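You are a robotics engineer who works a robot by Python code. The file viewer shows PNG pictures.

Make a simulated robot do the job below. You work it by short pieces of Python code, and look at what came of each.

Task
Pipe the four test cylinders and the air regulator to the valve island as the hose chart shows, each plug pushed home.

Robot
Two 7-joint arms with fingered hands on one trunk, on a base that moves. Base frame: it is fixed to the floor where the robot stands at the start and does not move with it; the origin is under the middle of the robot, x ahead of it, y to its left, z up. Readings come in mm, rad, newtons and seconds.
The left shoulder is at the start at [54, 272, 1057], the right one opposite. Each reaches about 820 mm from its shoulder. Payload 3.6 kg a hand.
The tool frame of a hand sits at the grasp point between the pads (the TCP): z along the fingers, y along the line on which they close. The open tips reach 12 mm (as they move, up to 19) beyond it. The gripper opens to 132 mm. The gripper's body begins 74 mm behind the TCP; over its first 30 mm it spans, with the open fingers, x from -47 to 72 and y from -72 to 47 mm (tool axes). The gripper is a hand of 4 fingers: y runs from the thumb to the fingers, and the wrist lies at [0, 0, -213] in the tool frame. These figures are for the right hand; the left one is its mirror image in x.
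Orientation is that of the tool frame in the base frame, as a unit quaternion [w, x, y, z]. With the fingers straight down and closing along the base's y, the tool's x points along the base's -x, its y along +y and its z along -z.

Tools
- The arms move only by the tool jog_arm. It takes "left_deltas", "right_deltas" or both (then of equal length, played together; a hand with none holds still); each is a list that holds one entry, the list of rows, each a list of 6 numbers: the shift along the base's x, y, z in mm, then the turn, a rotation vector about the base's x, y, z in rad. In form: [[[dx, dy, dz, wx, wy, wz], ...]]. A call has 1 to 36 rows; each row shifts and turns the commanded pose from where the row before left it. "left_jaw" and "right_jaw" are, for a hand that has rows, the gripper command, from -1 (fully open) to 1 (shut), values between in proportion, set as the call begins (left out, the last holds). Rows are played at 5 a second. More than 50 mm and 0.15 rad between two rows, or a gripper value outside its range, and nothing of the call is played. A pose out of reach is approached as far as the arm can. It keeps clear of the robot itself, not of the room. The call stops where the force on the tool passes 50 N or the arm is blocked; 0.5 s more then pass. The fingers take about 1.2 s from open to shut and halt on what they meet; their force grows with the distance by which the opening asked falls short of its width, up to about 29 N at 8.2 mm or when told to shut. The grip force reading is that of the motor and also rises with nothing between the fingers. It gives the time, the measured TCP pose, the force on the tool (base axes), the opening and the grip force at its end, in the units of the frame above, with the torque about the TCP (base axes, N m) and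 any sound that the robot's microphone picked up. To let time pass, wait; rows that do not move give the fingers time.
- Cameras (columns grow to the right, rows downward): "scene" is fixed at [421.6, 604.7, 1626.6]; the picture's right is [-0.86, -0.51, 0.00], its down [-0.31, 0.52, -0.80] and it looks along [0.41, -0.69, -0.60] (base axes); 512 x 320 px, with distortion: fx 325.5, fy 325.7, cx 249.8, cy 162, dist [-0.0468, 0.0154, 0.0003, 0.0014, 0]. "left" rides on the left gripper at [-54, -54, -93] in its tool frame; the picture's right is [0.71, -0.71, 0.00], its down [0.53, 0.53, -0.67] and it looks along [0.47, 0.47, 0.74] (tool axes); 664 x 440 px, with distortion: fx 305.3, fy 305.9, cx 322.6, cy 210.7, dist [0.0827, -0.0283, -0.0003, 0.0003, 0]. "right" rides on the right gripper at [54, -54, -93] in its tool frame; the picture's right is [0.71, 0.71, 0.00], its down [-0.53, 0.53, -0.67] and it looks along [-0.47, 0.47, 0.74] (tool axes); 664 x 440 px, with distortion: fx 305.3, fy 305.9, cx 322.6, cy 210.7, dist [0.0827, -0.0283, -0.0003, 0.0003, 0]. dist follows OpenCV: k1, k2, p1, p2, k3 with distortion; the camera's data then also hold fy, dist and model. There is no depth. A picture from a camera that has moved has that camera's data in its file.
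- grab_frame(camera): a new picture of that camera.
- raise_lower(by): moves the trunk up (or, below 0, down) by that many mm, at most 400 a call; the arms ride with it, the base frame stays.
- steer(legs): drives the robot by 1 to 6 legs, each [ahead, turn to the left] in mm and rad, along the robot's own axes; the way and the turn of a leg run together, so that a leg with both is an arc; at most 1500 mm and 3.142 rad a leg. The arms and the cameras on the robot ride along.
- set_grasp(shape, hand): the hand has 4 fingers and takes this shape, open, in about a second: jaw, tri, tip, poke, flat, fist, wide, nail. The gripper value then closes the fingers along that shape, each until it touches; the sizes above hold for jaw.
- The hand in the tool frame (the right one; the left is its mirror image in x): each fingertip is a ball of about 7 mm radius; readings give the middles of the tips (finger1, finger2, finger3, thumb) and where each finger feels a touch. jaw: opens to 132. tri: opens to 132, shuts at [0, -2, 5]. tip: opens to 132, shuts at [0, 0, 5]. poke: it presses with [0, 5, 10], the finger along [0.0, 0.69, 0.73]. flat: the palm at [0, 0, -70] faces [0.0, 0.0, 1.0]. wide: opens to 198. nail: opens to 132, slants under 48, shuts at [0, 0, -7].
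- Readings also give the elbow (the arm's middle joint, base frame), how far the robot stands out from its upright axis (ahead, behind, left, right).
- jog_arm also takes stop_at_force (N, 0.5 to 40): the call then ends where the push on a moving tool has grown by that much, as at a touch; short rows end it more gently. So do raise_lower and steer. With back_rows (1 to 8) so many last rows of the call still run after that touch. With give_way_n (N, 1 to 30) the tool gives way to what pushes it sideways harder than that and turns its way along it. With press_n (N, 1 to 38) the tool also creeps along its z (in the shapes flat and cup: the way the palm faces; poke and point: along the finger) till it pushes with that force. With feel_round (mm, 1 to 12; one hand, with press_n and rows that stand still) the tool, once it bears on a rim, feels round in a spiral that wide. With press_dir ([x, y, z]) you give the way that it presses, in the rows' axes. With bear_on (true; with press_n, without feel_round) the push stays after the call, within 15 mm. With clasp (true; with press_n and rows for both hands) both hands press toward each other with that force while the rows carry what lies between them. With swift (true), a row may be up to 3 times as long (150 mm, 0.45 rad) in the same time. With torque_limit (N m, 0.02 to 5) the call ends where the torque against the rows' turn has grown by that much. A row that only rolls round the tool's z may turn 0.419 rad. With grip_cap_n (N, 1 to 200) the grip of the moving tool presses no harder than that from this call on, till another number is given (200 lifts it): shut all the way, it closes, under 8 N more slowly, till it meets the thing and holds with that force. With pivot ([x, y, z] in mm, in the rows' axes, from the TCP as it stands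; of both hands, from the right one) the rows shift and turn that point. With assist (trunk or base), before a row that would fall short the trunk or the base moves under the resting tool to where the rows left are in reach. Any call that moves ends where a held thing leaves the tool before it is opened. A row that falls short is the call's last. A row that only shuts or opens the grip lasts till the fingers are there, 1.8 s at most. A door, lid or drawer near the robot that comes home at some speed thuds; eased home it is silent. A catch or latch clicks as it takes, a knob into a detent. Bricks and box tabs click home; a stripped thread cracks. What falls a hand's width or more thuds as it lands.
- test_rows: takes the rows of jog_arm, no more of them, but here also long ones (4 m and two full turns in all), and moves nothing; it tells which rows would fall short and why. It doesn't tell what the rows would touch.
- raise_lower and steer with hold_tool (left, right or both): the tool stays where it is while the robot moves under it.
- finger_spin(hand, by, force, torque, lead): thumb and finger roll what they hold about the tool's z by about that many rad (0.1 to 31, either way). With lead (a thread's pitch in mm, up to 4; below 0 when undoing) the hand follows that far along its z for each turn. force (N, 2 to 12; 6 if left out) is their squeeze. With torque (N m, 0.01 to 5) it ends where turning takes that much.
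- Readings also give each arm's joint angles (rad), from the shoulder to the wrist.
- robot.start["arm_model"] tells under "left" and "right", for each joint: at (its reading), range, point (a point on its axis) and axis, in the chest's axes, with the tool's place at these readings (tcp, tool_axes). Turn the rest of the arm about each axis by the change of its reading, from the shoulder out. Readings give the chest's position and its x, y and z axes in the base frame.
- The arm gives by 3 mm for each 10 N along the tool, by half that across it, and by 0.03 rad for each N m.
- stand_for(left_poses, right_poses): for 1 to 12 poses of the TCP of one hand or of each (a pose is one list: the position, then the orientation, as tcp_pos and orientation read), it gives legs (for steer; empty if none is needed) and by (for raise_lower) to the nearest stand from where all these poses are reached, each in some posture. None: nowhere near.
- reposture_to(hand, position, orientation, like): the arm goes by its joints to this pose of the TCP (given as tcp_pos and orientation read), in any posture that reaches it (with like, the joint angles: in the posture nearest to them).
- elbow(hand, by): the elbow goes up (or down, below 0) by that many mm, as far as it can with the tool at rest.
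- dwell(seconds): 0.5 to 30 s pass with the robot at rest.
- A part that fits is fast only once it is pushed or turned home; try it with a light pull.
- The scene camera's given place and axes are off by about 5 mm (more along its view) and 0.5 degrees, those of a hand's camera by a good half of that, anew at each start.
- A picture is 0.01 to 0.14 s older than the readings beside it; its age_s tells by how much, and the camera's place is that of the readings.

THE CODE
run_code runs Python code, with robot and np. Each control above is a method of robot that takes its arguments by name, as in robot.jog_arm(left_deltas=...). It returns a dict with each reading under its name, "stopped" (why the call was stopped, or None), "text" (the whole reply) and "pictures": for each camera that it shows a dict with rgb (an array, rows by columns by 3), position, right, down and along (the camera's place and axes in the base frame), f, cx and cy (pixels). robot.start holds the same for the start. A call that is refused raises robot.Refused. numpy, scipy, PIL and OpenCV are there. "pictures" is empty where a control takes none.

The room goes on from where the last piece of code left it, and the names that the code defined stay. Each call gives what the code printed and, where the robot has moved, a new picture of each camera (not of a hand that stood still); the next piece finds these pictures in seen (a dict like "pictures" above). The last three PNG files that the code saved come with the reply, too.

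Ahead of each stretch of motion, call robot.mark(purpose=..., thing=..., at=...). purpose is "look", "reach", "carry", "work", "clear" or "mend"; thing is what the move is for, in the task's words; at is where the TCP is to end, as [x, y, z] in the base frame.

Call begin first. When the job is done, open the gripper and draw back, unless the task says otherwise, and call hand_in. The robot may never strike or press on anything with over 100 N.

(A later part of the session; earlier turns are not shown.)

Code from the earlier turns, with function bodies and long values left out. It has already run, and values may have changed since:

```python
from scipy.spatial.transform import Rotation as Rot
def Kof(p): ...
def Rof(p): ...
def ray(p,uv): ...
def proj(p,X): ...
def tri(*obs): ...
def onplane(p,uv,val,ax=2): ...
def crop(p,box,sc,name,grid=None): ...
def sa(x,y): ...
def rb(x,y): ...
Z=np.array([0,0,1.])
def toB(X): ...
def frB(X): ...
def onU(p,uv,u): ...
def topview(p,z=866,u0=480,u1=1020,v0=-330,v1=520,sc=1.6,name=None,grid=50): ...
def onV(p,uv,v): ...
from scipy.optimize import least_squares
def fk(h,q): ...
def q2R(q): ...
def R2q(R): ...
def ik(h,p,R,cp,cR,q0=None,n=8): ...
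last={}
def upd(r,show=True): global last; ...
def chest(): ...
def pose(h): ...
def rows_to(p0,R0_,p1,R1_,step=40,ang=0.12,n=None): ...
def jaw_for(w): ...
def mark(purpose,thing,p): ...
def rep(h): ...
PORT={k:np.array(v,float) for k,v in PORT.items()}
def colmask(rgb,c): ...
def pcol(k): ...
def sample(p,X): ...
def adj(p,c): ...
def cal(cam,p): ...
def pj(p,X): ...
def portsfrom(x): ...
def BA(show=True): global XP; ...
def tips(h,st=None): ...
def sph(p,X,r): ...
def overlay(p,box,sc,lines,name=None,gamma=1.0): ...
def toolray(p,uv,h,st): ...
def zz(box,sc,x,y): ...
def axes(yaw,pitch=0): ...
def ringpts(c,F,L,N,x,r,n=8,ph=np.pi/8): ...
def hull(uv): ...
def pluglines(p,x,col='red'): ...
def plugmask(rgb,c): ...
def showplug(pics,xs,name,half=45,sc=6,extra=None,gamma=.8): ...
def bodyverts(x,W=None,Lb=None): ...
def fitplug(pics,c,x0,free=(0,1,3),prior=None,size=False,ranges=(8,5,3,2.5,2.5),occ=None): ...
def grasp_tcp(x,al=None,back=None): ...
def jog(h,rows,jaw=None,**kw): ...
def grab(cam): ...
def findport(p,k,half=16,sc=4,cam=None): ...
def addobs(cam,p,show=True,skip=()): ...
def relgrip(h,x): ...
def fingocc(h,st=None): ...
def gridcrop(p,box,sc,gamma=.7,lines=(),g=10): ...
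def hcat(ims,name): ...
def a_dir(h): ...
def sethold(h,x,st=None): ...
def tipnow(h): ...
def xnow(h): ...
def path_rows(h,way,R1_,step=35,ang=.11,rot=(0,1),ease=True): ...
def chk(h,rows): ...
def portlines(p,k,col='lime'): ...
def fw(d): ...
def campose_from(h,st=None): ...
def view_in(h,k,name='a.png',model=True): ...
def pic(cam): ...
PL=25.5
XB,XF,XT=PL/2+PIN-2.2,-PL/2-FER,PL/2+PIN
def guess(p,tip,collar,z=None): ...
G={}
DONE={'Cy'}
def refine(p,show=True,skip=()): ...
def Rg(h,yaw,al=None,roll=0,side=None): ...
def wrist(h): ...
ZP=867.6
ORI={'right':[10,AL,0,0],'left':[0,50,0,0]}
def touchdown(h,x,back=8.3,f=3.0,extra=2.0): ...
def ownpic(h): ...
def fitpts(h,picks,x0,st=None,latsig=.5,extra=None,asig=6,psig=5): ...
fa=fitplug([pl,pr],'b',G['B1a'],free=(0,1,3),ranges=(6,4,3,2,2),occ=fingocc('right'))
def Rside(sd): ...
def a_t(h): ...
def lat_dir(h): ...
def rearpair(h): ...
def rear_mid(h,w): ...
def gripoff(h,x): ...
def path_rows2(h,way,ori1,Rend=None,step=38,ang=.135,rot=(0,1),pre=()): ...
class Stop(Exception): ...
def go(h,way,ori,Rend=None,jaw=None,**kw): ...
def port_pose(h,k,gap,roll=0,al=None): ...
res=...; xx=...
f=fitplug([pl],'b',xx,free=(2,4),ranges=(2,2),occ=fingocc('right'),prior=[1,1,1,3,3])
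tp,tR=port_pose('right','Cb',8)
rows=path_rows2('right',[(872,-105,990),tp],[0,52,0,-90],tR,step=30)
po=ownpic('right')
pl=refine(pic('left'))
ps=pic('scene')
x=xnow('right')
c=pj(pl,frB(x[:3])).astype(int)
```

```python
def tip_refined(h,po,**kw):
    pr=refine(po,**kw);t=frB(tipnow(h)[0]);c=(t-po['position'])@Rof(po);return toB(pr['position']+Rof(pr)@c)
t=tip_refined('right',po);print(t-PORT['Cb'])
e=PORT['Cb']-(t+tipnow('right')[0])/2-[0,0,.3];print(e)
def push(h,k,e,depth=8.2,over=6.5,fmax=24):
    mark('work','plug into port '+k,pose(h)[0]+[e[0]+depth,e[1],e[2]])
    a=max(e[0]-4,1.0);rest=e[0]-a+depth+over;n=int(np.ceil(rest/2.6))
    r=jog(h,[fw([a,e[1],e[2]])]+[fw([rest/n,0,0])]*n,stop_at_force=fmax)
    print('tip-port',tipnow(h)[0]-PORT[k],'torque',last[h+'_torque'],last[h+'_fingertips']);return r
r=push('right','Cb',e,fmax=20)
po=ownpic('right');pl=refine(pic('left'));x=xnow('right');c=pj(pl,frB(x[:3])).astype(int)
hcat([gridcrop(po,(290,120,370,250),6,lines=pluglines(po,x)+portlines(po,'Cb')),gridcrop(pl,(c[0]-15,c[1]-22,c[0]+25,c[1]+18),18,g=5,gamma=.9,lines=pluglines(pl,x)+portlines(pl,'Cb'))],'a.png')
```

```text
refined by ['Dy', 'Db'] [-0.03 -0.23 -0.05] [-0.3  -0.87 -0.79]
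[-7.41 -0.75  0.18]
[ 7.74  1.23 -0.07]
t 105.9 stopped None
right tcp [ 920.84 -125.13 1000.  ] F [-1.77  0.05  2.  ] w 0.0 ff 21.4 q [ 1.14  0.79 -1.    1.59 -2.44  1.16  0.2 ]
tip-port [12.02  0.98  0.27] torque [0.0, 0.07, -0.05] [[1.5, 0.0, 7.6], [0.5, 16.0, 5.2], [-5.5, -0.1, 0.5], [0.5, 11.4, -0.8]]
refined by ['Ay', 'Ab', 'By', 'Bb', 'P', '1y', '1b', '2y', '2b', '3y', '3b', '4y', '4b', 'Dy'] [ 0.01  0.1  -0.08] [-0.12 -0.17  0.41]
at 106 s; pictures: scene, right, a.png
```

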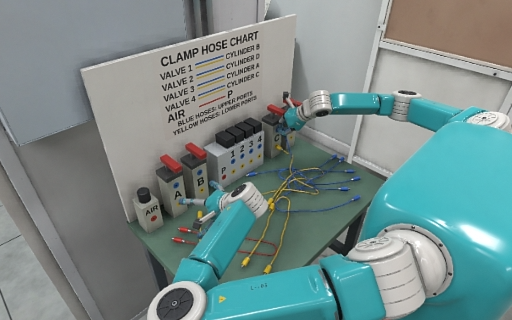

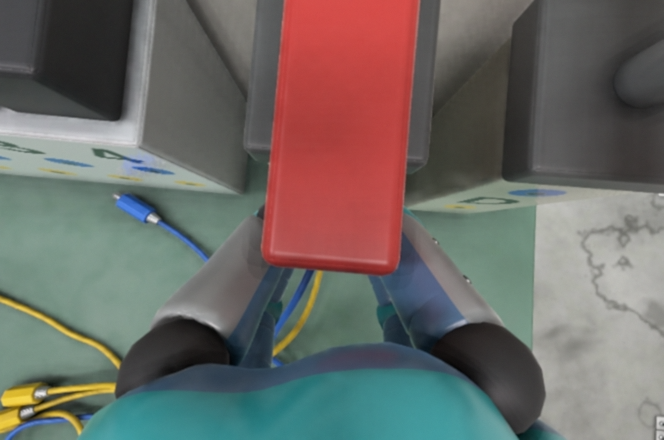

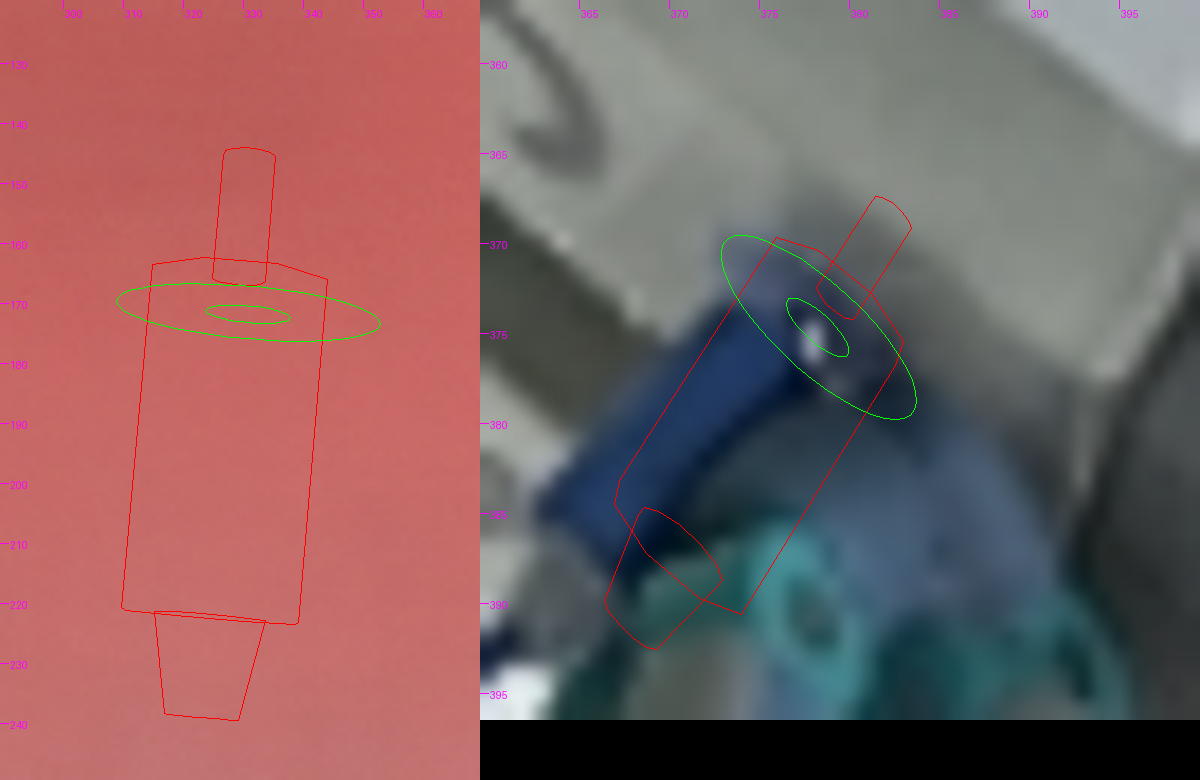

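```python
mark('mend','blue hose plug in cylinder C',(905,-126,1001))
r=jog('right',[fw([-3,0,1.5]),fw([-6,0,1]),fw([-8,0,0]),np.zeros(6),np.zeros(6)],jaw=jaw_for(32))
po=ownpic('right');pl=refine(pic('left'));ps=pic('scene');x=np.r_[PORT['Cb']-[PL/2+1,0,0],0,0];c=pj(pl,frB(x[:3])).astype(int);c2=pj(ps,frB(x[:3])).astype(int)
hcat([gridcrop(po,(290,120,370,250),5,lines=pluglines(po,x)),gridcrop(pl,(c[0]-22,c[1]-18,c[0]+18,c[1]+22),16,g=5,gamma=.7,lines=pluglines(pl,x)+portlines(pl,'Cb')),gridcrop(ps,(c2[0]-14,c2[1]-14,c2[0]+14,c2[1]+14),20,g=5,gamma=.7,lines=pluglines(ps,x))],'a.png')
```

```text
t 107.2 stopped None
right tcp [ 905.33 -124.39 1001.9 ] F [-0.06  0.61 -0.7 ] w 32.6 ff 0.1 q [ 1.12  0.81 -1.    1.67 -2.46  1.2   0.24]
refined by ['Ay', 'Ab', 'By', 'Bb', 'P', '1y', '1b', '2y', '2b', '3y', '3b', '4y', '4b', 'Dy'] [ 0.02  0.1  -0.08] [-0.13 -0.19  0.39]
at 107 s; pictures: scene, right, a.png
```

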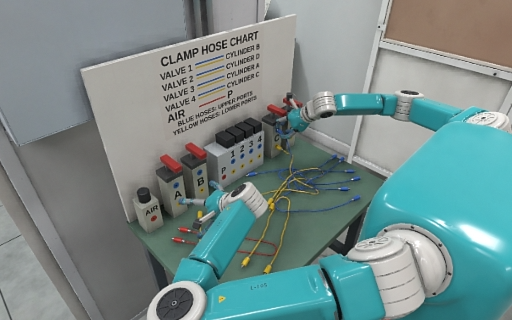

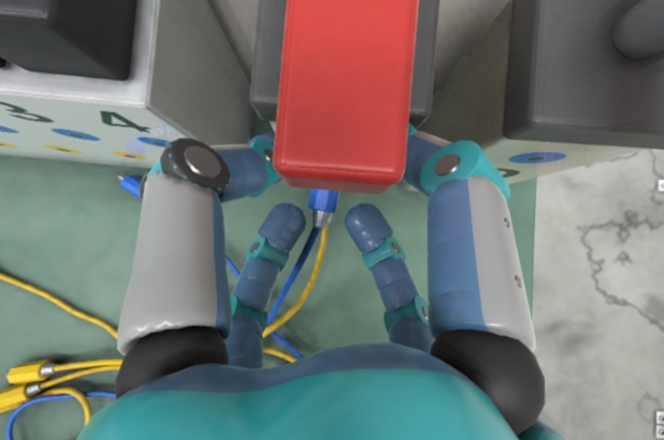

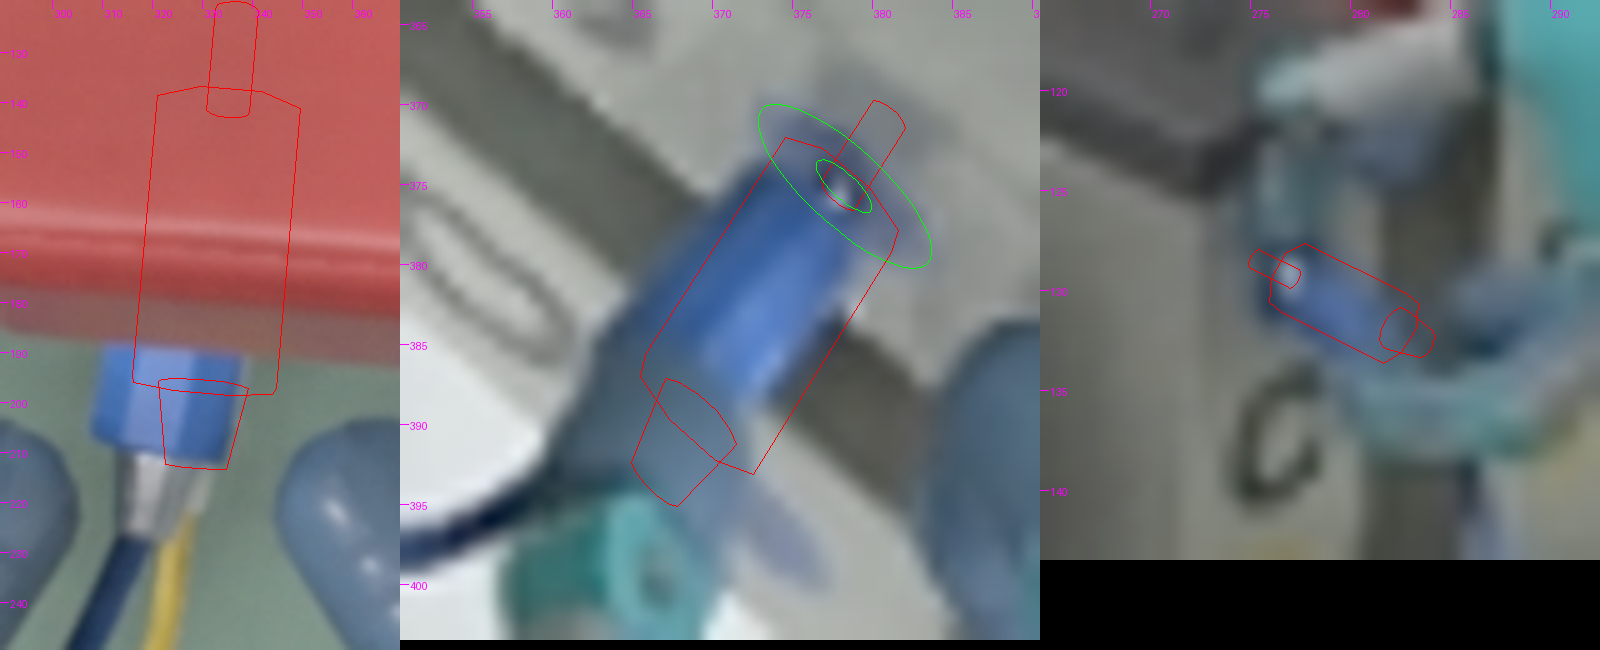

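```python
pr=refine(po)
def fit_inport(k,picks,x0):
    def f(x):
        F,L,N=axes(x[3],x[4]);r=[]
        for p,a,uv,sg in picks:r+=list((pj(p,frB(x[:3]+a*F))-uv)/sg)
        q=x[:3]+F*(PORT[k][0]-x[0])/F[0];r+=list((q-PORT[k])[1:]/.6);r+=list((x[3:]-x0[3:])/10)
        return np.array(r)
    r=least_squares(f,np.array(x0,float));return r.x,r.fun
xi,res=fit_inport('Cb',[(pr,-PL/2,(321.7,210.7),.7),(pr,XF,(319.3,226.8),.7),(pl,PL/2,(376.3,377.0),.8)],np.r_[PORT['Cb']-[18,0,2],-5,8]);print(xi,res)
f=fitplug([pr,pl],'b',xi,free=(0,1,2,3,4),ranges=(2,2,2),occ=fingocc('right'),prior=[.7,.7,.7,2,2]);print(f)
showplug([pr,pl,ps],[f[0]],'a.png',half=30);relgrip('right',f[0])
F,L,N=axes(*f[0][3:]);print(f[0][:3]+XT*F-PORT['Cb'])
```

```text
refined by ['Db'] [ 0.1   0.07 -0.05] [ 0.3 -0.8 -0.3]
[ 914.6  -124.48  983.82   -4.66    5.59] [ 0.27  0.04 -0.19 -0.43 -0.82  1.41  0.4  -0.16  0.03 -0.24]
(array([ 915.17, -123.96,  983.65,   -5.  ,    7.88]), 57, 0.38)
tips rel plug (along,left,up)
 [[ 11.26 -14.39  24.89]
 [-13.77 -18.49   5.21]
 [-18.78  13.71   6.39]
 [  4.95  16.67  25.29]]
[3.15 0.42 0.89]
at 107 s; pictures: a.png
```

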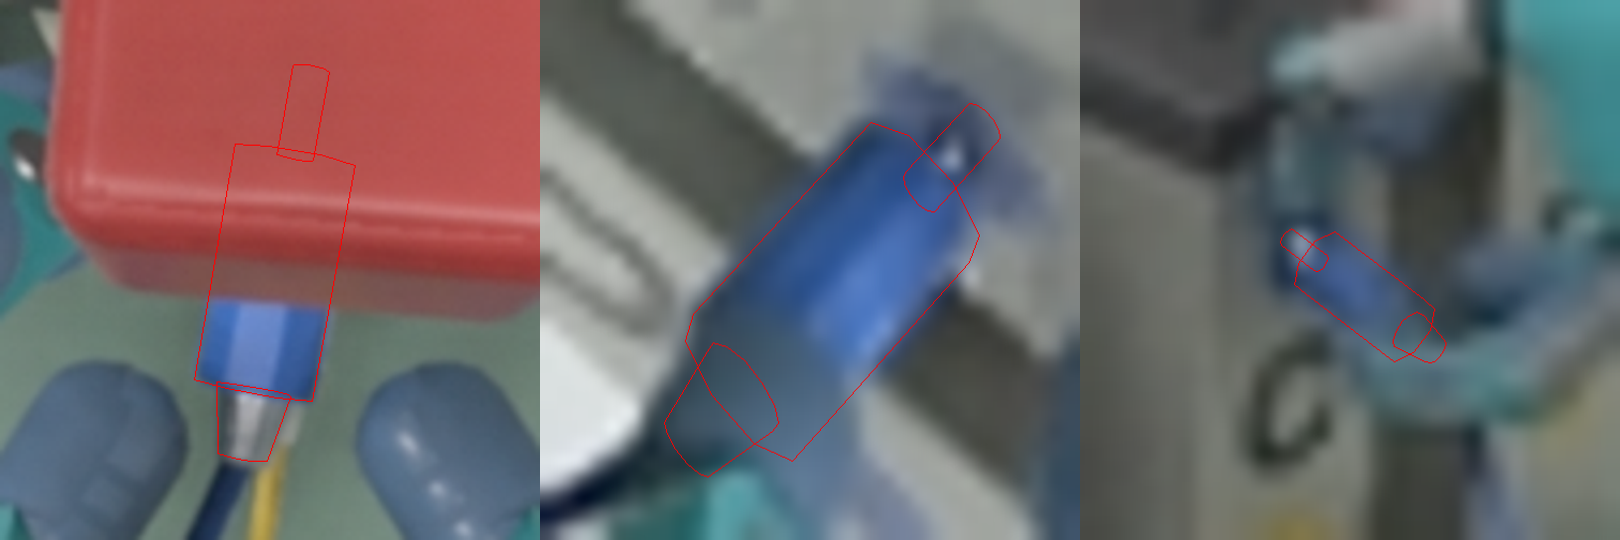

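```python
xi=f[0];F,L,N=axes(*xi[3:]);C=xi[:3]-4.5*F
dpose=tip_refined('right',po)-tipnow('right')[0];print(dpose)
R_=Rg('right',-2,78,0,-90);tp=C-5*R_[:,2]-dpose*.5;print(tp)
ORI['right']=[4,46,0,-90]
mark('mend','blue hose plug in cylinder C',tp)
p=pose('right')[0]
r=go('right',[(p+tp)/2+[-4,1,0],tp],[-2,78,0,-90],jaw=jaw_for(38),step=10,ang=.1)
po=ownpic('right');pr=refine(po);pl=refine(pic('left'));ps=pic('scene');print(last.get('right_touch'))
f=fitplug([pr,pl],'b',xi,free=(0,1,2,3,4),ranges=(3,2,2),occ=fingocc('right'),prior=[.7,.7,.7,2,2]);print(f)
showplug([pr,pl,ps],[f[0]],'a.png',half=30);relgrip('right',f[0])
```

```text
refined by ['Db'] [ 0.1   0.07 -0.05] [ 0.3 -0.8 -0.3]
[ 1.05 -0.36  0.42]
[ 905.31 -123.23  983.86]
8 rows
right hand would fall short: row 6 (row 6: joint 3, 5 at its end (1 is at the shoulder); short by 4.0 mm and 0.087 rad; another posture of the arm reaches the last pose; with assist the robot looks for a place from which the rows are in reach)
right fingertips at the last pose, as now bent (base frame): [[846.0, -370.0, 999.0], [840.0, -368.0, 967.0], [849.0, -338.0, 967.0], [855.0, -340.0, 998.0]]
Traceback (most recent call last):
  File "code68", line 8, in <module>
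    r=go('right',[(p+tp)/2+[-4,1,0],tp],[-2,78,0,-90],jaw=jaw_for(38),step=10,ang=.1)
  File "code56", line 22, in go
    assert chk(h,rows)
           ~~~^^^^^^^^
AssertionError
at 107 s; pictures: scene
```

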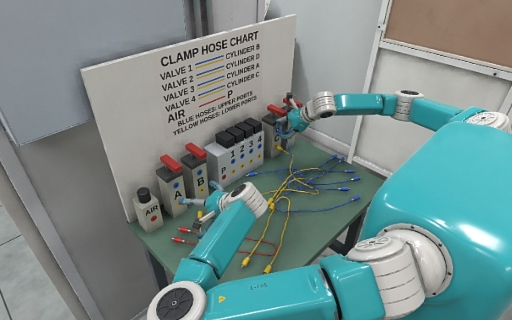

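```python
def ik3(h,p,R,j3,q0):
    cp,cR=chest();pc=cR.T@(np.array(p)-cp);Rc=cR.T@R
    def f(q):
        P,RR,_=fk(h,q);return np.r_[P-pc,200*Rot.from_matrix(RR@Rc.T).as_rotvec(),100*(q[2]-j3)]
    r=least_squares(f,q0);return r.x,round(r.cost,1),cp+cR@fk(h,r.x)[2][3]
q=np.array(last['right_joint angles'])
for al in(46,66,72,78):
    for j3 in(-0.3,-0.6,-1.0,-1.4):
        R_=Rg('right',-2,al,0,-90);print(al,*ik3('right',C-5*R_[:,2],R_,j3,q))
for al in(66,70,74):
    R_=Rg('right',-2,al,0,-90);print(al,chk('right',path_rows2('right',[C-5*R_[:,2]],[-2,al,0,-90],step=10,ang=.1)))
```

```text
46 [ 0.76  0.27 -0.3   1.62 -3.03  1.5  -0.25] 0.0 [ 542.11 -253.68  991.18]
46 [ 0.87  0.52 -0.6   1.62 -2.79  1.43  0.04] 0.0 [ 561.58 -312.37 1039.31]
46 [ 1.1   0.74 -1.    1.63 -2.57  1.28  0.36] 0.0 [ 581.59 -350.07 1117.52]
46 [ 1.36  0.84 -1.4   1.64 -2.42  1.1   0.6 ] 0.0 [ 594.45 -352.63 1192.36]
66 [ 0.54  0.19 -0.3   1.73 -3.34  1.13 -0.23] 0.0 [ 487.38 -245.21  941.55]
66 [ 0.67  0.48 -0.6   1.74 -3.22  1.18  0.14] 0.0 [ 518.51 -315.39  988.16]
66 [ 0.92  0.72 -1.    1.75 -3.09  1.19  0.55] 0.0 [ 555.07 -360.11 1069.37]
66 [ 1.2   0.83 -1.4   1.76 -3.    1.16  0.88] 0.0 [ 582.06 -364.07 1147.78]
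72 [ 0.49  0.17 -0.3   1.73 -3.44  1.   -0.2 ] 0.0 [ 471.44 -241.09  930.59]
72 [ 0.62  0.46 -0.6   1.74 -3.37  1.09  0.19] 0.0 [ 505.07 -312.96  974.5 ]
72 [ 0.87  0.71 -1.    1.75 -3.26  1.16  0.6 ] 0.0 [ 546.41 -359.48 1053.93]
72 [ 1.15  0.81 -1.4   1.76 -3.17  1.18  0.94] 0.0 [ 578.01 -364.22 1131.79]
78 [ 0.44  0.15 -0.3   1.72 -3.55  0.86 -0.14] 0.0 [ 457.14 -236.97  921.86]
78 [ 0.57  0.43 -0.6   1.73 -3.52  0.99  0.25] 0.0 [ 492.39 -309.35  962.44]
78 [ 0.82  0.68 -1.    1.74 -3.44  1.12  0.67] 0.0 [ 537.77 -357.28 1038.94]
78 [ 1.1   0.79 -1.4   1.74 -3.34  1.2   1.  ] 0.0 [ 573.72 -362.89 1115.42]
66 True
70 True
right hand would fall short: row 6 (row 6: joint 3, 5 at its end (1 is at the shoulder); short by 4.0 mm and 0.087 rad; another posture of the arm reaches the last pose; with assist the robot looks for a place from which the rows are in reach)
right fingertips at the last pose, as now bent (base frame): [[848.0, -371.0, 999.0], [839.0, -369.0, 967.0], [849.0, -338.0, 968.0], [857.0, -341.0, 998.0]]
74 False
at 107 s; pictures: scene
```

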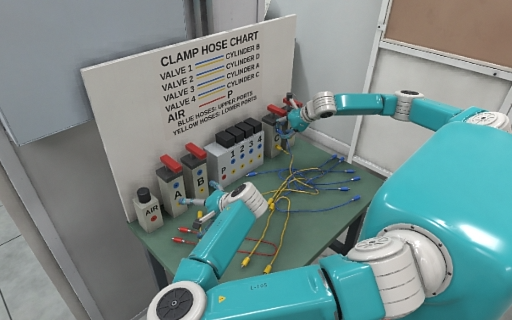

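```python
C=xi[:3]-3*F
R_=Rg('right',-3,62,0,-90);tp=C-5*R_[:,2]-dpose*.5;print(tp)
mark('mend','blue hose plug in cylinder C',tp)
p=pose('right')[0]
r=go('right',[(p+tp)/2+[-3,1,0],tp],[-3,62,0,-90],jaw=jaw_for(37),step=7,ang=.07)
po=ownpic('right');pr=refine(po);pl=refine(pic('left'));ps=pic('scene');print(last.get('right_touch'))
f=fitplug([pr,pl],'b',xi,free=(0,1,2,3,4),ranges=(3,2,2),occ=fingocc('right'),prior=[.7,.7,.7,2,2]);print(f)
showplug([pr,pl,ps],[f[0]],'a.png',half=30,extra=lambda p:[(sph(p,X,7),'white') for X in tips('right')]);relgrip('right',f[0])
```

```text
[ 907.27 -123.3   985.37]
6 rows
t 109.0 stopped None
right tcp [ 906.75 -123.91  984.8 ] F [0.02 0.32 0.5 ] w 36.9 ff 0.0 q [ 1.3   0.84 -1.47  1.75 -2.86  1.15  0.89]
err [-0.52 -0.62 -0.57] [-0.08  0.12  0.03]
refined by ['Db'] [ 0.13  0.04 -0.07] [ 0.1  -2.19 -0.24]
refined by ['Ay', 'Ab', 'By', 'Bb', 'P', '1y', '1b', '2y', '2b', '3y', '3b', '4y', '4b', 'Dy'] [ 0.02  0.09 -0.09] [-0.18 -0.26  0.49]
None
(array([ 915.49, -124.17,  983.33,   -5.03,   13.36]), 90, 0.36)
tips rel plug (along,left,up)
 [[  8.69 -17.46  13.24]
 [-15.32 -17.77 -13.02]
 [-16.66  17.7  -12.88]
 [  7.01  17.08  13.41]]
at 109 s; pictures: scene, right, a.png
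```

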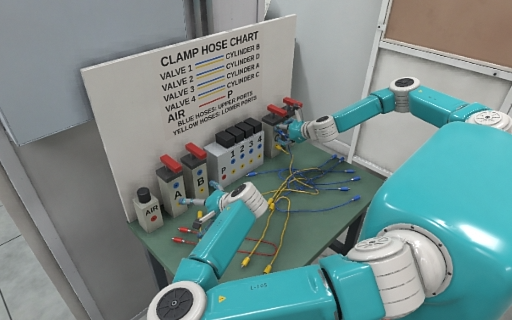

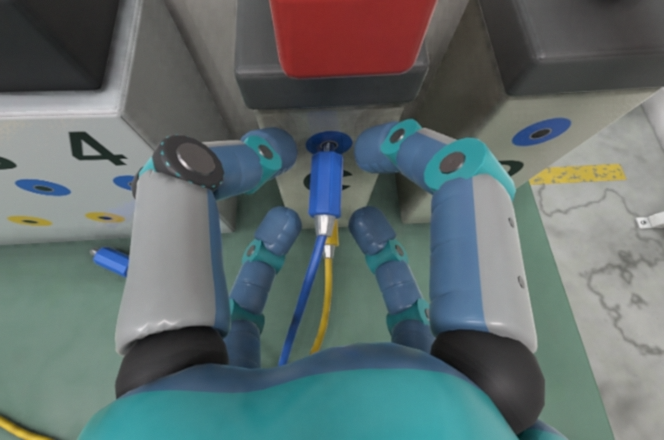

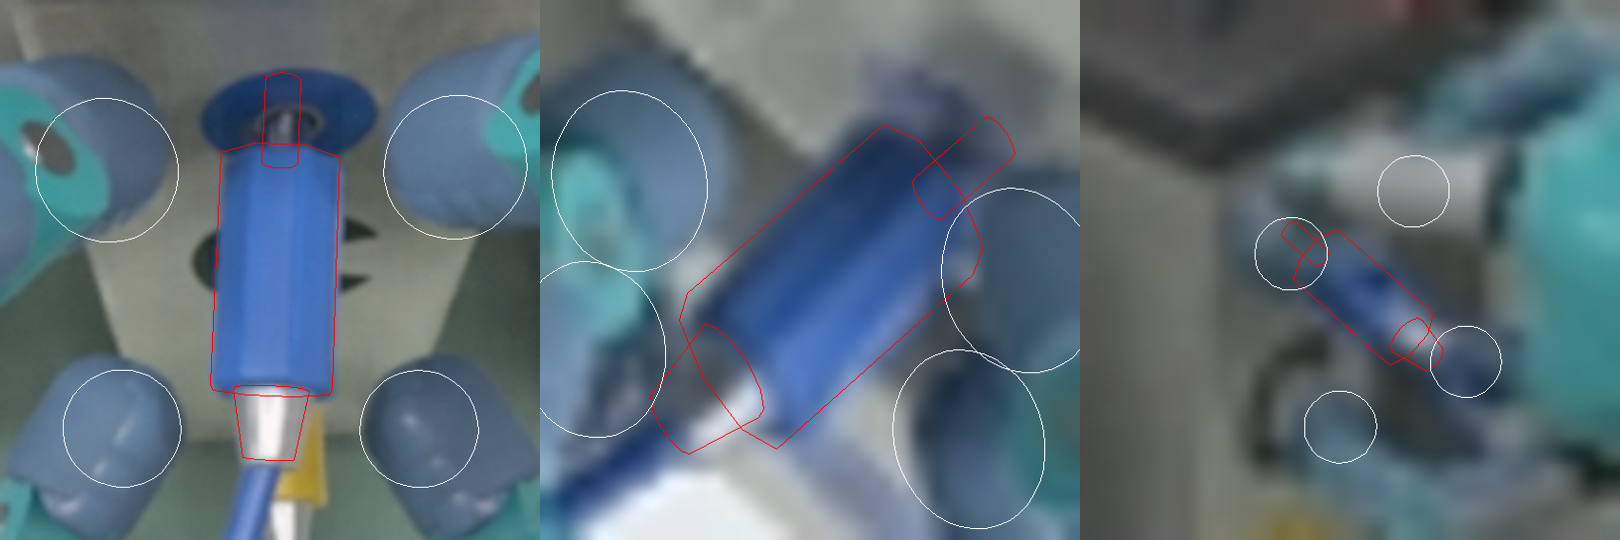

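```python
r=jog('right',[np.zeros(6)]*4,jaw=1);print(last['right_fingertips'],last['right_torque'])
po=ownpic('right');pl=refine(pic('left'));x=np.r_[PORT['Cb']-[PL/2+1,0,0],0,0];c=pj(pl,frB(x[:3])).astype(int)
hcat([gridcrop(po,(285,120,375,250),6),gridcrop(pl,(c[0]-22,c[1]-18,c[0]+18,c[1]+22),18,g=5,gamma=.7,lines=pluglines(pl,x)+portlines(pl,'Cb'))],'a.png')
```

```text
t 111.1 stopped None
right tcp [ 907.6 -124.   987.3] F [ 0.84 -0.81  3.6 ] w 11.1 ff 28.6 q [ 1.3   0.84 -1.47  1.74 -2.87  1.16  0.89]
   right_touch: [[10.2, -2.3, 8.1], [0.7, 7.3, 3.9], [-5.8, 0.7, 2.1], [1.7, -7.1, 5.2]]
[[13.7, -0.1, 5.0], [-0.1, 10.9, 4.8], [-9.2, -0.1, 4.0], [0.3, -9.8, 4.2]] [-0.09, -0.14, -0.08]
refined by ['Ay', 'Ab', 'By', 'Bb', 'P', '1y', '1b', '2y', '2b', '3y', '3b', '4y', '4b', 'Dy'] [ 0.02  0.1  -0.08] [-0.12 -0.12  0.43]
at 111 s; pictures: scene, right, a.png
```

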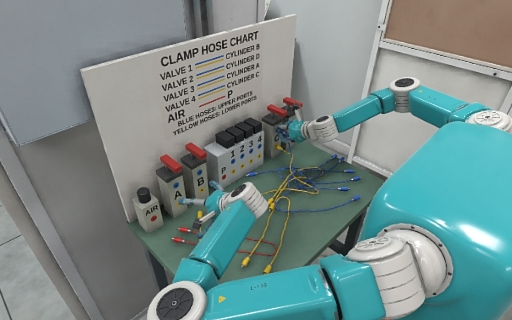

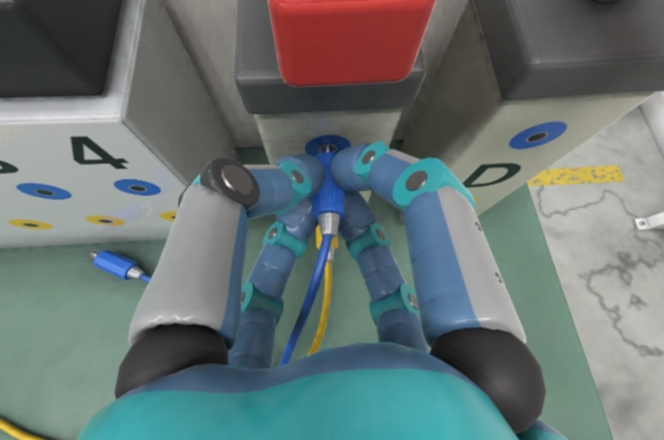

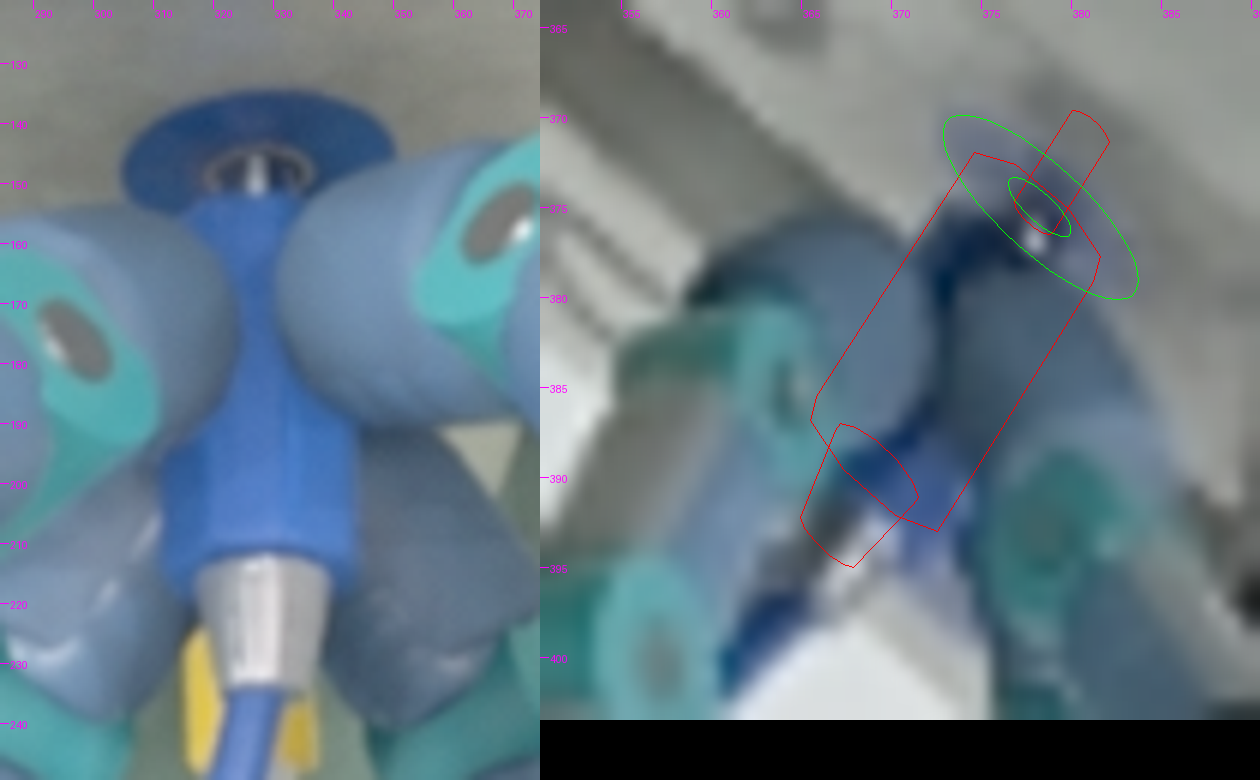

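```python
mark('work','blue hose plug into cylinder C',pose('right')[0]+[6,-1,1])
rows=[fw([2,-.8,1]),fw([2,-.5,.5])]+[fw([2.1,0,0])]*4
assert chk('right',rows)
r=jog('right',rows,stop_at_force=24);print(last['right_fingertips'],last['right_torque'])
po=ownpic('right');pl=refine(pic('left'));x=np.r_[PORT['Cb']-[PL/2+1,0,0],0,0];c=pj(pl,frB(x[:3])).astype(int)
hcat([gridcrop(po,(285,120,375,250),6),gridcrop(pl,(c[0]-22,c[1]-18,c[0]+18,c[1]+22),18,g=5,gamma=.7,lines=pluglines(pl,x)+portlines(pl,'Cb'))],'a.png')
```

```text
t 112.8 stopped None
right tcp [ 915.69 -124.84  987.5 ] F [-10.01  -0.49   2.4 ] w 11.2 ff 29.1 q [ 1.3   0.83 -1.46  1.71 -2.85  1.13  0.88]
   right_touch: [[9.4, -1.4, 7.8], [-0.2, 8.2, 4.8], [-5.9, -0.5, 3.8], [1.1, -6.5, 5.5]]
   heard: snap
[[11.8, 0.0, 5.7], [-0.1, 10.9, 4.8], [-9.2, -0.1, 4.0], [0.3, -9.8, 4.2]] [-0.03, -0.07, -0.07]
refined by ['Ay', 'Ab', 'By', 'Bb', 'P', '1y', '1b', '2y', '2b', '3y', '3b', '4y', '4b', 'Dy'] [ 0.    0.04 -0.09] [-0.47  0.1   0.85]
at 113 s; pictures: scene, right, a.png
```

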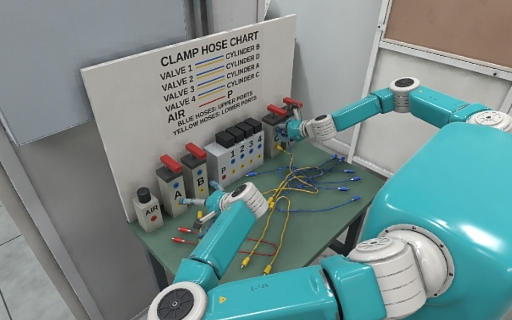

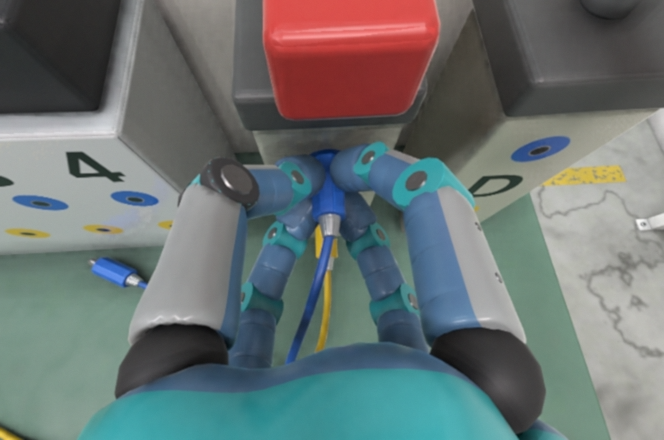

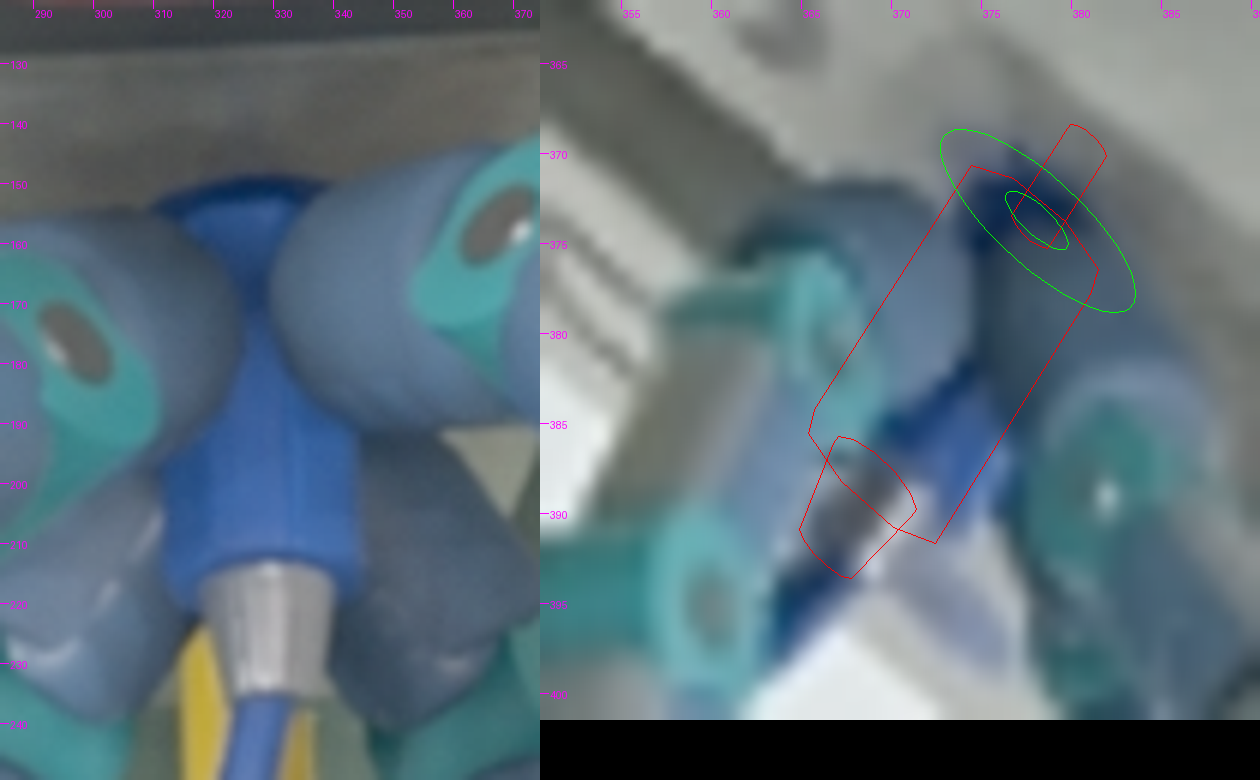

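```python
def pullcheck(h,target=4.0):
    F0=toB(last[h+'_wrist_force']);p0=pose(h)[0];d=(target-F0[0])*0.42
    r=jog(h,[fw([-d/2,F0[1]*.15,F0[2]*.1])]*2+[np.zeros(6)]*3)
    print('PULL',toB(last[h+'_wrist_force'])[0],'moved',pose(h)[0]-p0);return toB(last[h+'_wrist_force'])[0],(pose(h)[0]-p0)[0]
def release(h,w=33):
    r=jog(h,[fw([1.2,0,0]),np.zeros(6),np.zeros(6)],jaw=jaw_for(w));return r
fp,mv=pullcheck('right');assert fp>2 and mv>-2.5
DONE.add('Cb')
mark('clear','blue hose plug in cylinder C',(880,-120,1010))
release('right',34)
pl=refine(pic('left'))
fa=fitplug([pl],'b',G['B1a'],free=(0,1,3),ranges=(6,4,3,2,2));print(fa);G['B1a']=fa[0]
showplug([pl],[fa[0]],'a.png',half=50)
```

```text
t 114.4 stopped None
right tcp [ 915.28 -124.85  987.5 ] F [ 1.15 -0.83  2.7 ] w 11.1 ff 28.7 q [ 1.3   0.83 -1.46  1.72 -2.86  1.14  0.88]
   right_touch: [[9.6, -0.4, 8.5], [0.0, 8.3, 4.0], [-5.9, 0.5, 3.6], [1.0, -6.8, 4.8]]
PULL 1.1525845438593623 moved [-0.41 -0.01  0.  ]
Traceback (most recent call last):
  File "code73", line 8, in <module>
    fp,mv=pullcheck('right');assert fp>2 and mv>-2.5
                                    ^^^^^^^^^^^^^^^^
AssertionError
at 114 s; pictures: scene
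```

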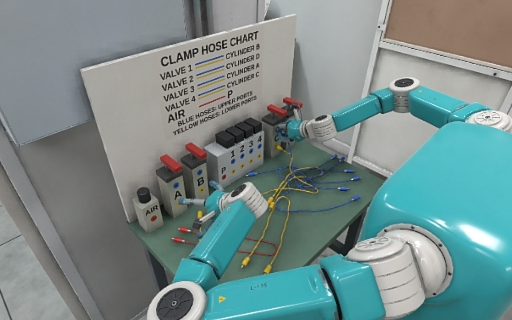

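```python
def pullcheck(h,target=4.5):
    F0=toB(last[h+'_wrist_force']);p0=pose(h)[0];d=(target-F0[0])*0.5
    r=jog(h,[fw([-d/2,F0[1]*.15,F0[2]*.1])]*2+[np.zeros(6)]*3)
    print('PULL',toB(last[h+'_wrist_force'])[0],'moved',pose(h)[0]-p0);return toB(last[h+'_wrist_force'])[0],(pose(h)[0]-p0)[0]
fp,mv=pullcheck('right');assert fp>2 and mv>-2.5
DONE.add('Cb')
mark('clear','blue hose plug in cylinder C',(880,-120,1010))
release('right',34)
pl=refine(pic('left'))
fa=fitplug([pl],'b',G['B1a'],free=(0,1,3),ranges=(6,4,3,2,2));print(fa);G['B1a']=fa[0]
showplug([pl],[fa[0]],'a.png',half=50)
```

```text
t 115.9 stopped None
right tcp [ 913.97 -124.99  987.8 ] F [3.61 0.44 0.2 ] w 11.0 ff 29.3 q [ 1.3   0.83 -1.46  1.72 -2.85  1.14  0.88]
   right_touch: [[8.6, -1.2, 7.6], [0.1, 7.4, 4.0], [-5.3, -0.2, 3.0], [1.2, -6.9, 5.4]]
PULL 3.6075202821341334 moved [-1.31 -0.14  0.3 ]
t 117.0 stopped None
right tcp [ 912.69 -125.64  987.9 ] F [-1.06 -0.28 -0.2 ] w 33.9 ff 0.1 q [ 1.3   0.83 -1.46  1.72 -2.85  1.14  0.88]
   right_touch: [-, -, -, [3.4, -22.3, 12.3]]
refined by ['Ay', 'Ab', 'By', 'Bb', 'P', '1y', '1b', '2y', '2b', '3y', '3b', '4y', '4b', 'Dy'] [-0.01  0.03 -0.04] [-0.23 -0.08 -0.09]
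(array([916.21,  30.45, 867.62,  65.3 ,   0.  ]), 28, 0.44)
at 117 s; pictures: scene, right, a.png
```

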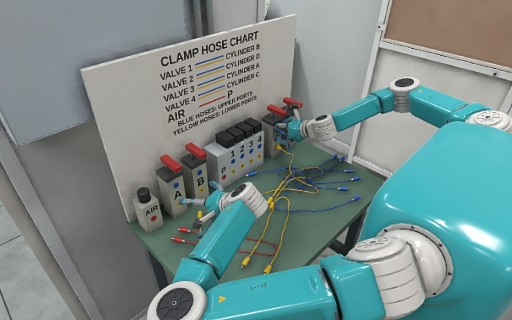

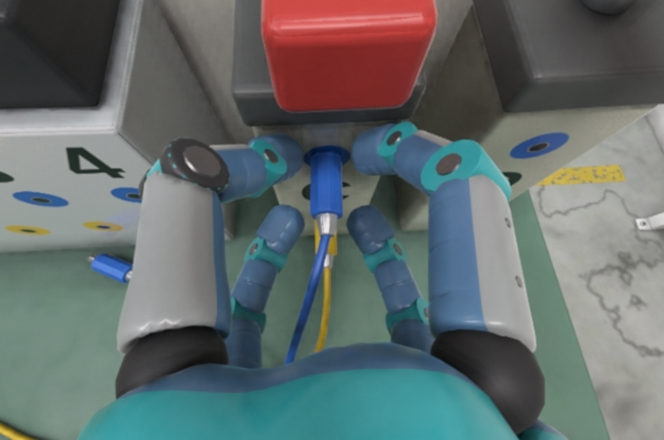

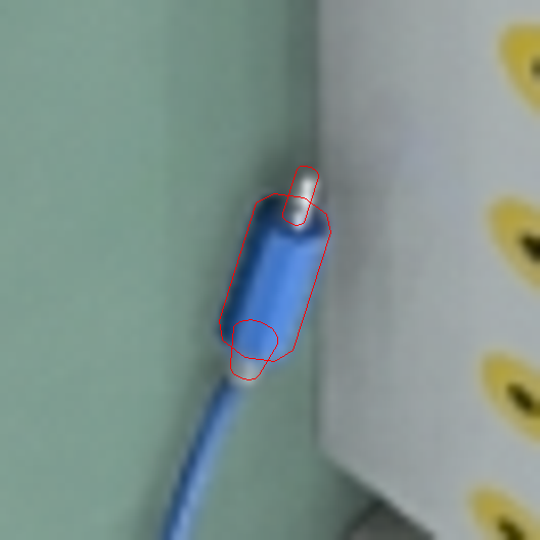

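```python
def tcp_for_rear(m,yaw,al,w):
    F,L,N=axes(yaw);al=np.radians(al);z=np.sin(al)*F-np.cos(al)*Z;a=np.cos(al)*F+np.sin(al)*Z
    return np.array(m,float)+(w/2+7)/2**.5*a-5*z
g=tcp_for_rear((897,4,ZP+1),40,52,27);print(g)
mark('reach','blue hose plug',g)
r=go('right',[(862,-90,1010),(872,-15,950),g+[-10,0,25]],[40,52,0,-90],pre=[(-8,0,2),(-14,0,12)],jaw=jaw_for(29),step=32,rot=(.1,.9))
pr=refine(pic('right'));pl=refine(pic('left'))
fa=fitplug([pl,pr],'b',G['B1a'],free=(0,1,3),ranges=(6,4,3,2,2),occ=fingocc('right'));print(fa);G['B1a']=fa[0]
topview(pr,z=865,u0=820,u1=945,v0=-70,v1=90,sc=6,grid=10,name='a.png')
```

```text
[900.82   7.2  883.1 ]
11 rows
t 120.0 stopped None
right tcp [891.56   9.78 908.4 ] F [ 0.37 -0.21 -0.9 ] w 28.9 ff 0.0 q [ 1.39  0.67 -1.7   1.44 -2.52  0.34  0.36]
err [0.75 2.58 0.3 ] [0.22 0.09 0.14]
refined by ['2y', '4b'] [-0.01 -0.05 -0.16] [-0.86 -1.79  0.16]
refined by ['Ay', 'Ab', 'By', 'Bb', 'P', '1y', '1b', '2y', '2b', '3y', '3b', '4b'] [-0.01  0.03 -0.03] [-0.2  -0.14 -0.03]
(array([916.75,  31.84, 867.62,  65.42,   0.  ]), 77, 0.19)
at 120 s; pictures: scene, right, a.png
```

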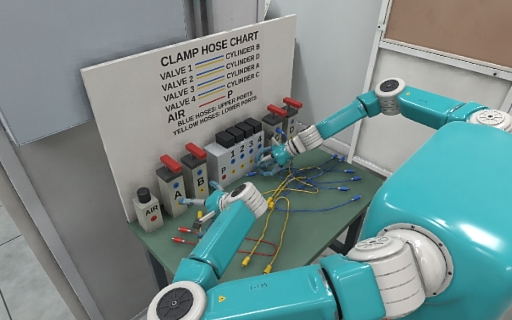

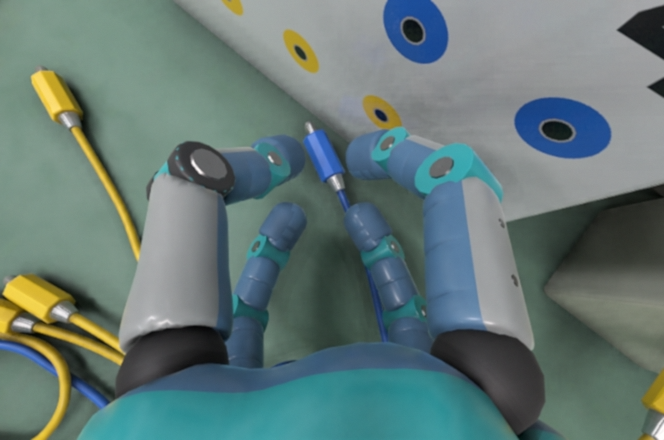

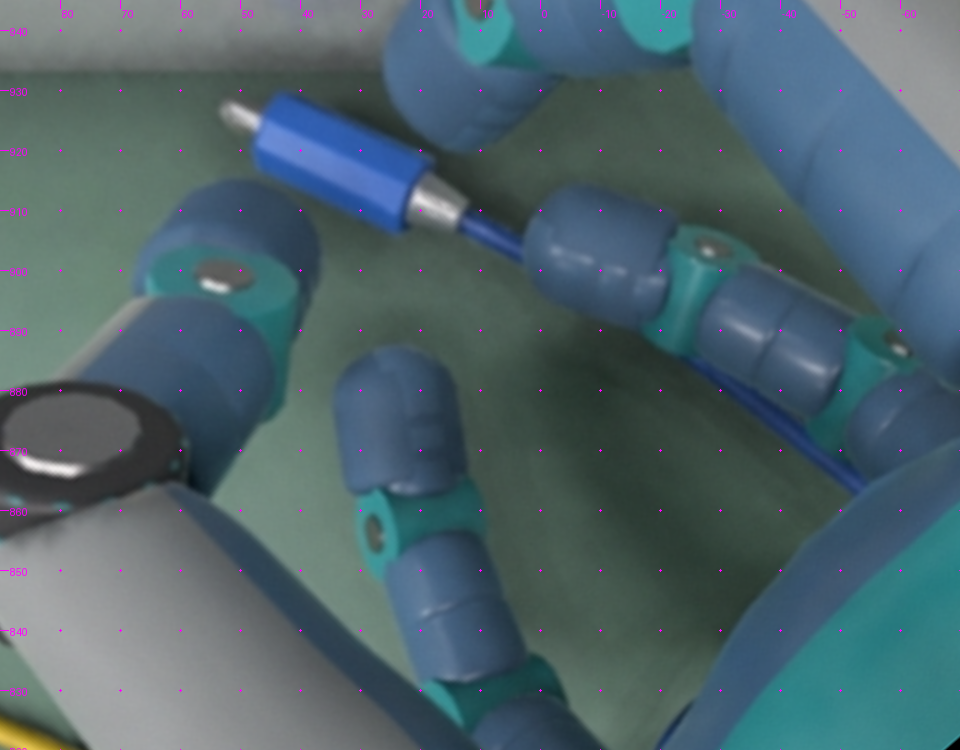

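```python
g=tcp_for_rear((897,4,ZP+1.3),40,52,29);print(g)
mark('work','blue hose',g+[-33,14,0])
r=go('right',[g+[0,0,9],g],[40,52,0,-90],step=9)
print(last.get('right_touch'))
dz=g[2]-pose('right')[0][2]
r=jog('right',[fw([-4,1.5,min(dz,0)])]+[fw([-7.5,3,0])]*4+[fw([3,-1,5]),fw([1,0,9])])
pr=refine(pic('right'));pl=refine(pic('left'))
topview(pr,z=867,u0=820,u1=945,v0=-70,v1=90,sc=6,grid=10,name='a.png')
```

```text
[901.15   7.48 883.96]
5 rows
t 121.3 stopped None
right tcp [902.47   5.33 883.8 ] F [ 0.73 -0.01 -0.5 ] w 28.9 ff 0.1 q [ 1.35  0.63 -1.71  1.35 -2.53  0.29  0.33]
err [ 1.32 -2.15 -0.16] [0.22 0.09 0.14]
None
t 123.1 stopped None
right tcp [870.63  18.07 898.2 ] F [ 0.2  -0.36 -0.8 ] w 28.9 ff 0.0 q [ 1.32  0.67 -1.64  1.51 -2.62  0.43  0.39]
refined by ['3y', '4y'] [ 0.08 -0.07 -0.06] [-0.58 -1.01  0.11]
refined by ['Ay', 'Ab', 'By', 'Bb', 'P', '1y', '1b', '2y', '2b', '3y', '3b', '4y', '4b'] [-0.01  0.03 -0.03] [-0.17 -0.11 -0.01]
at 123 s; pictures: scene, right, a.png
```

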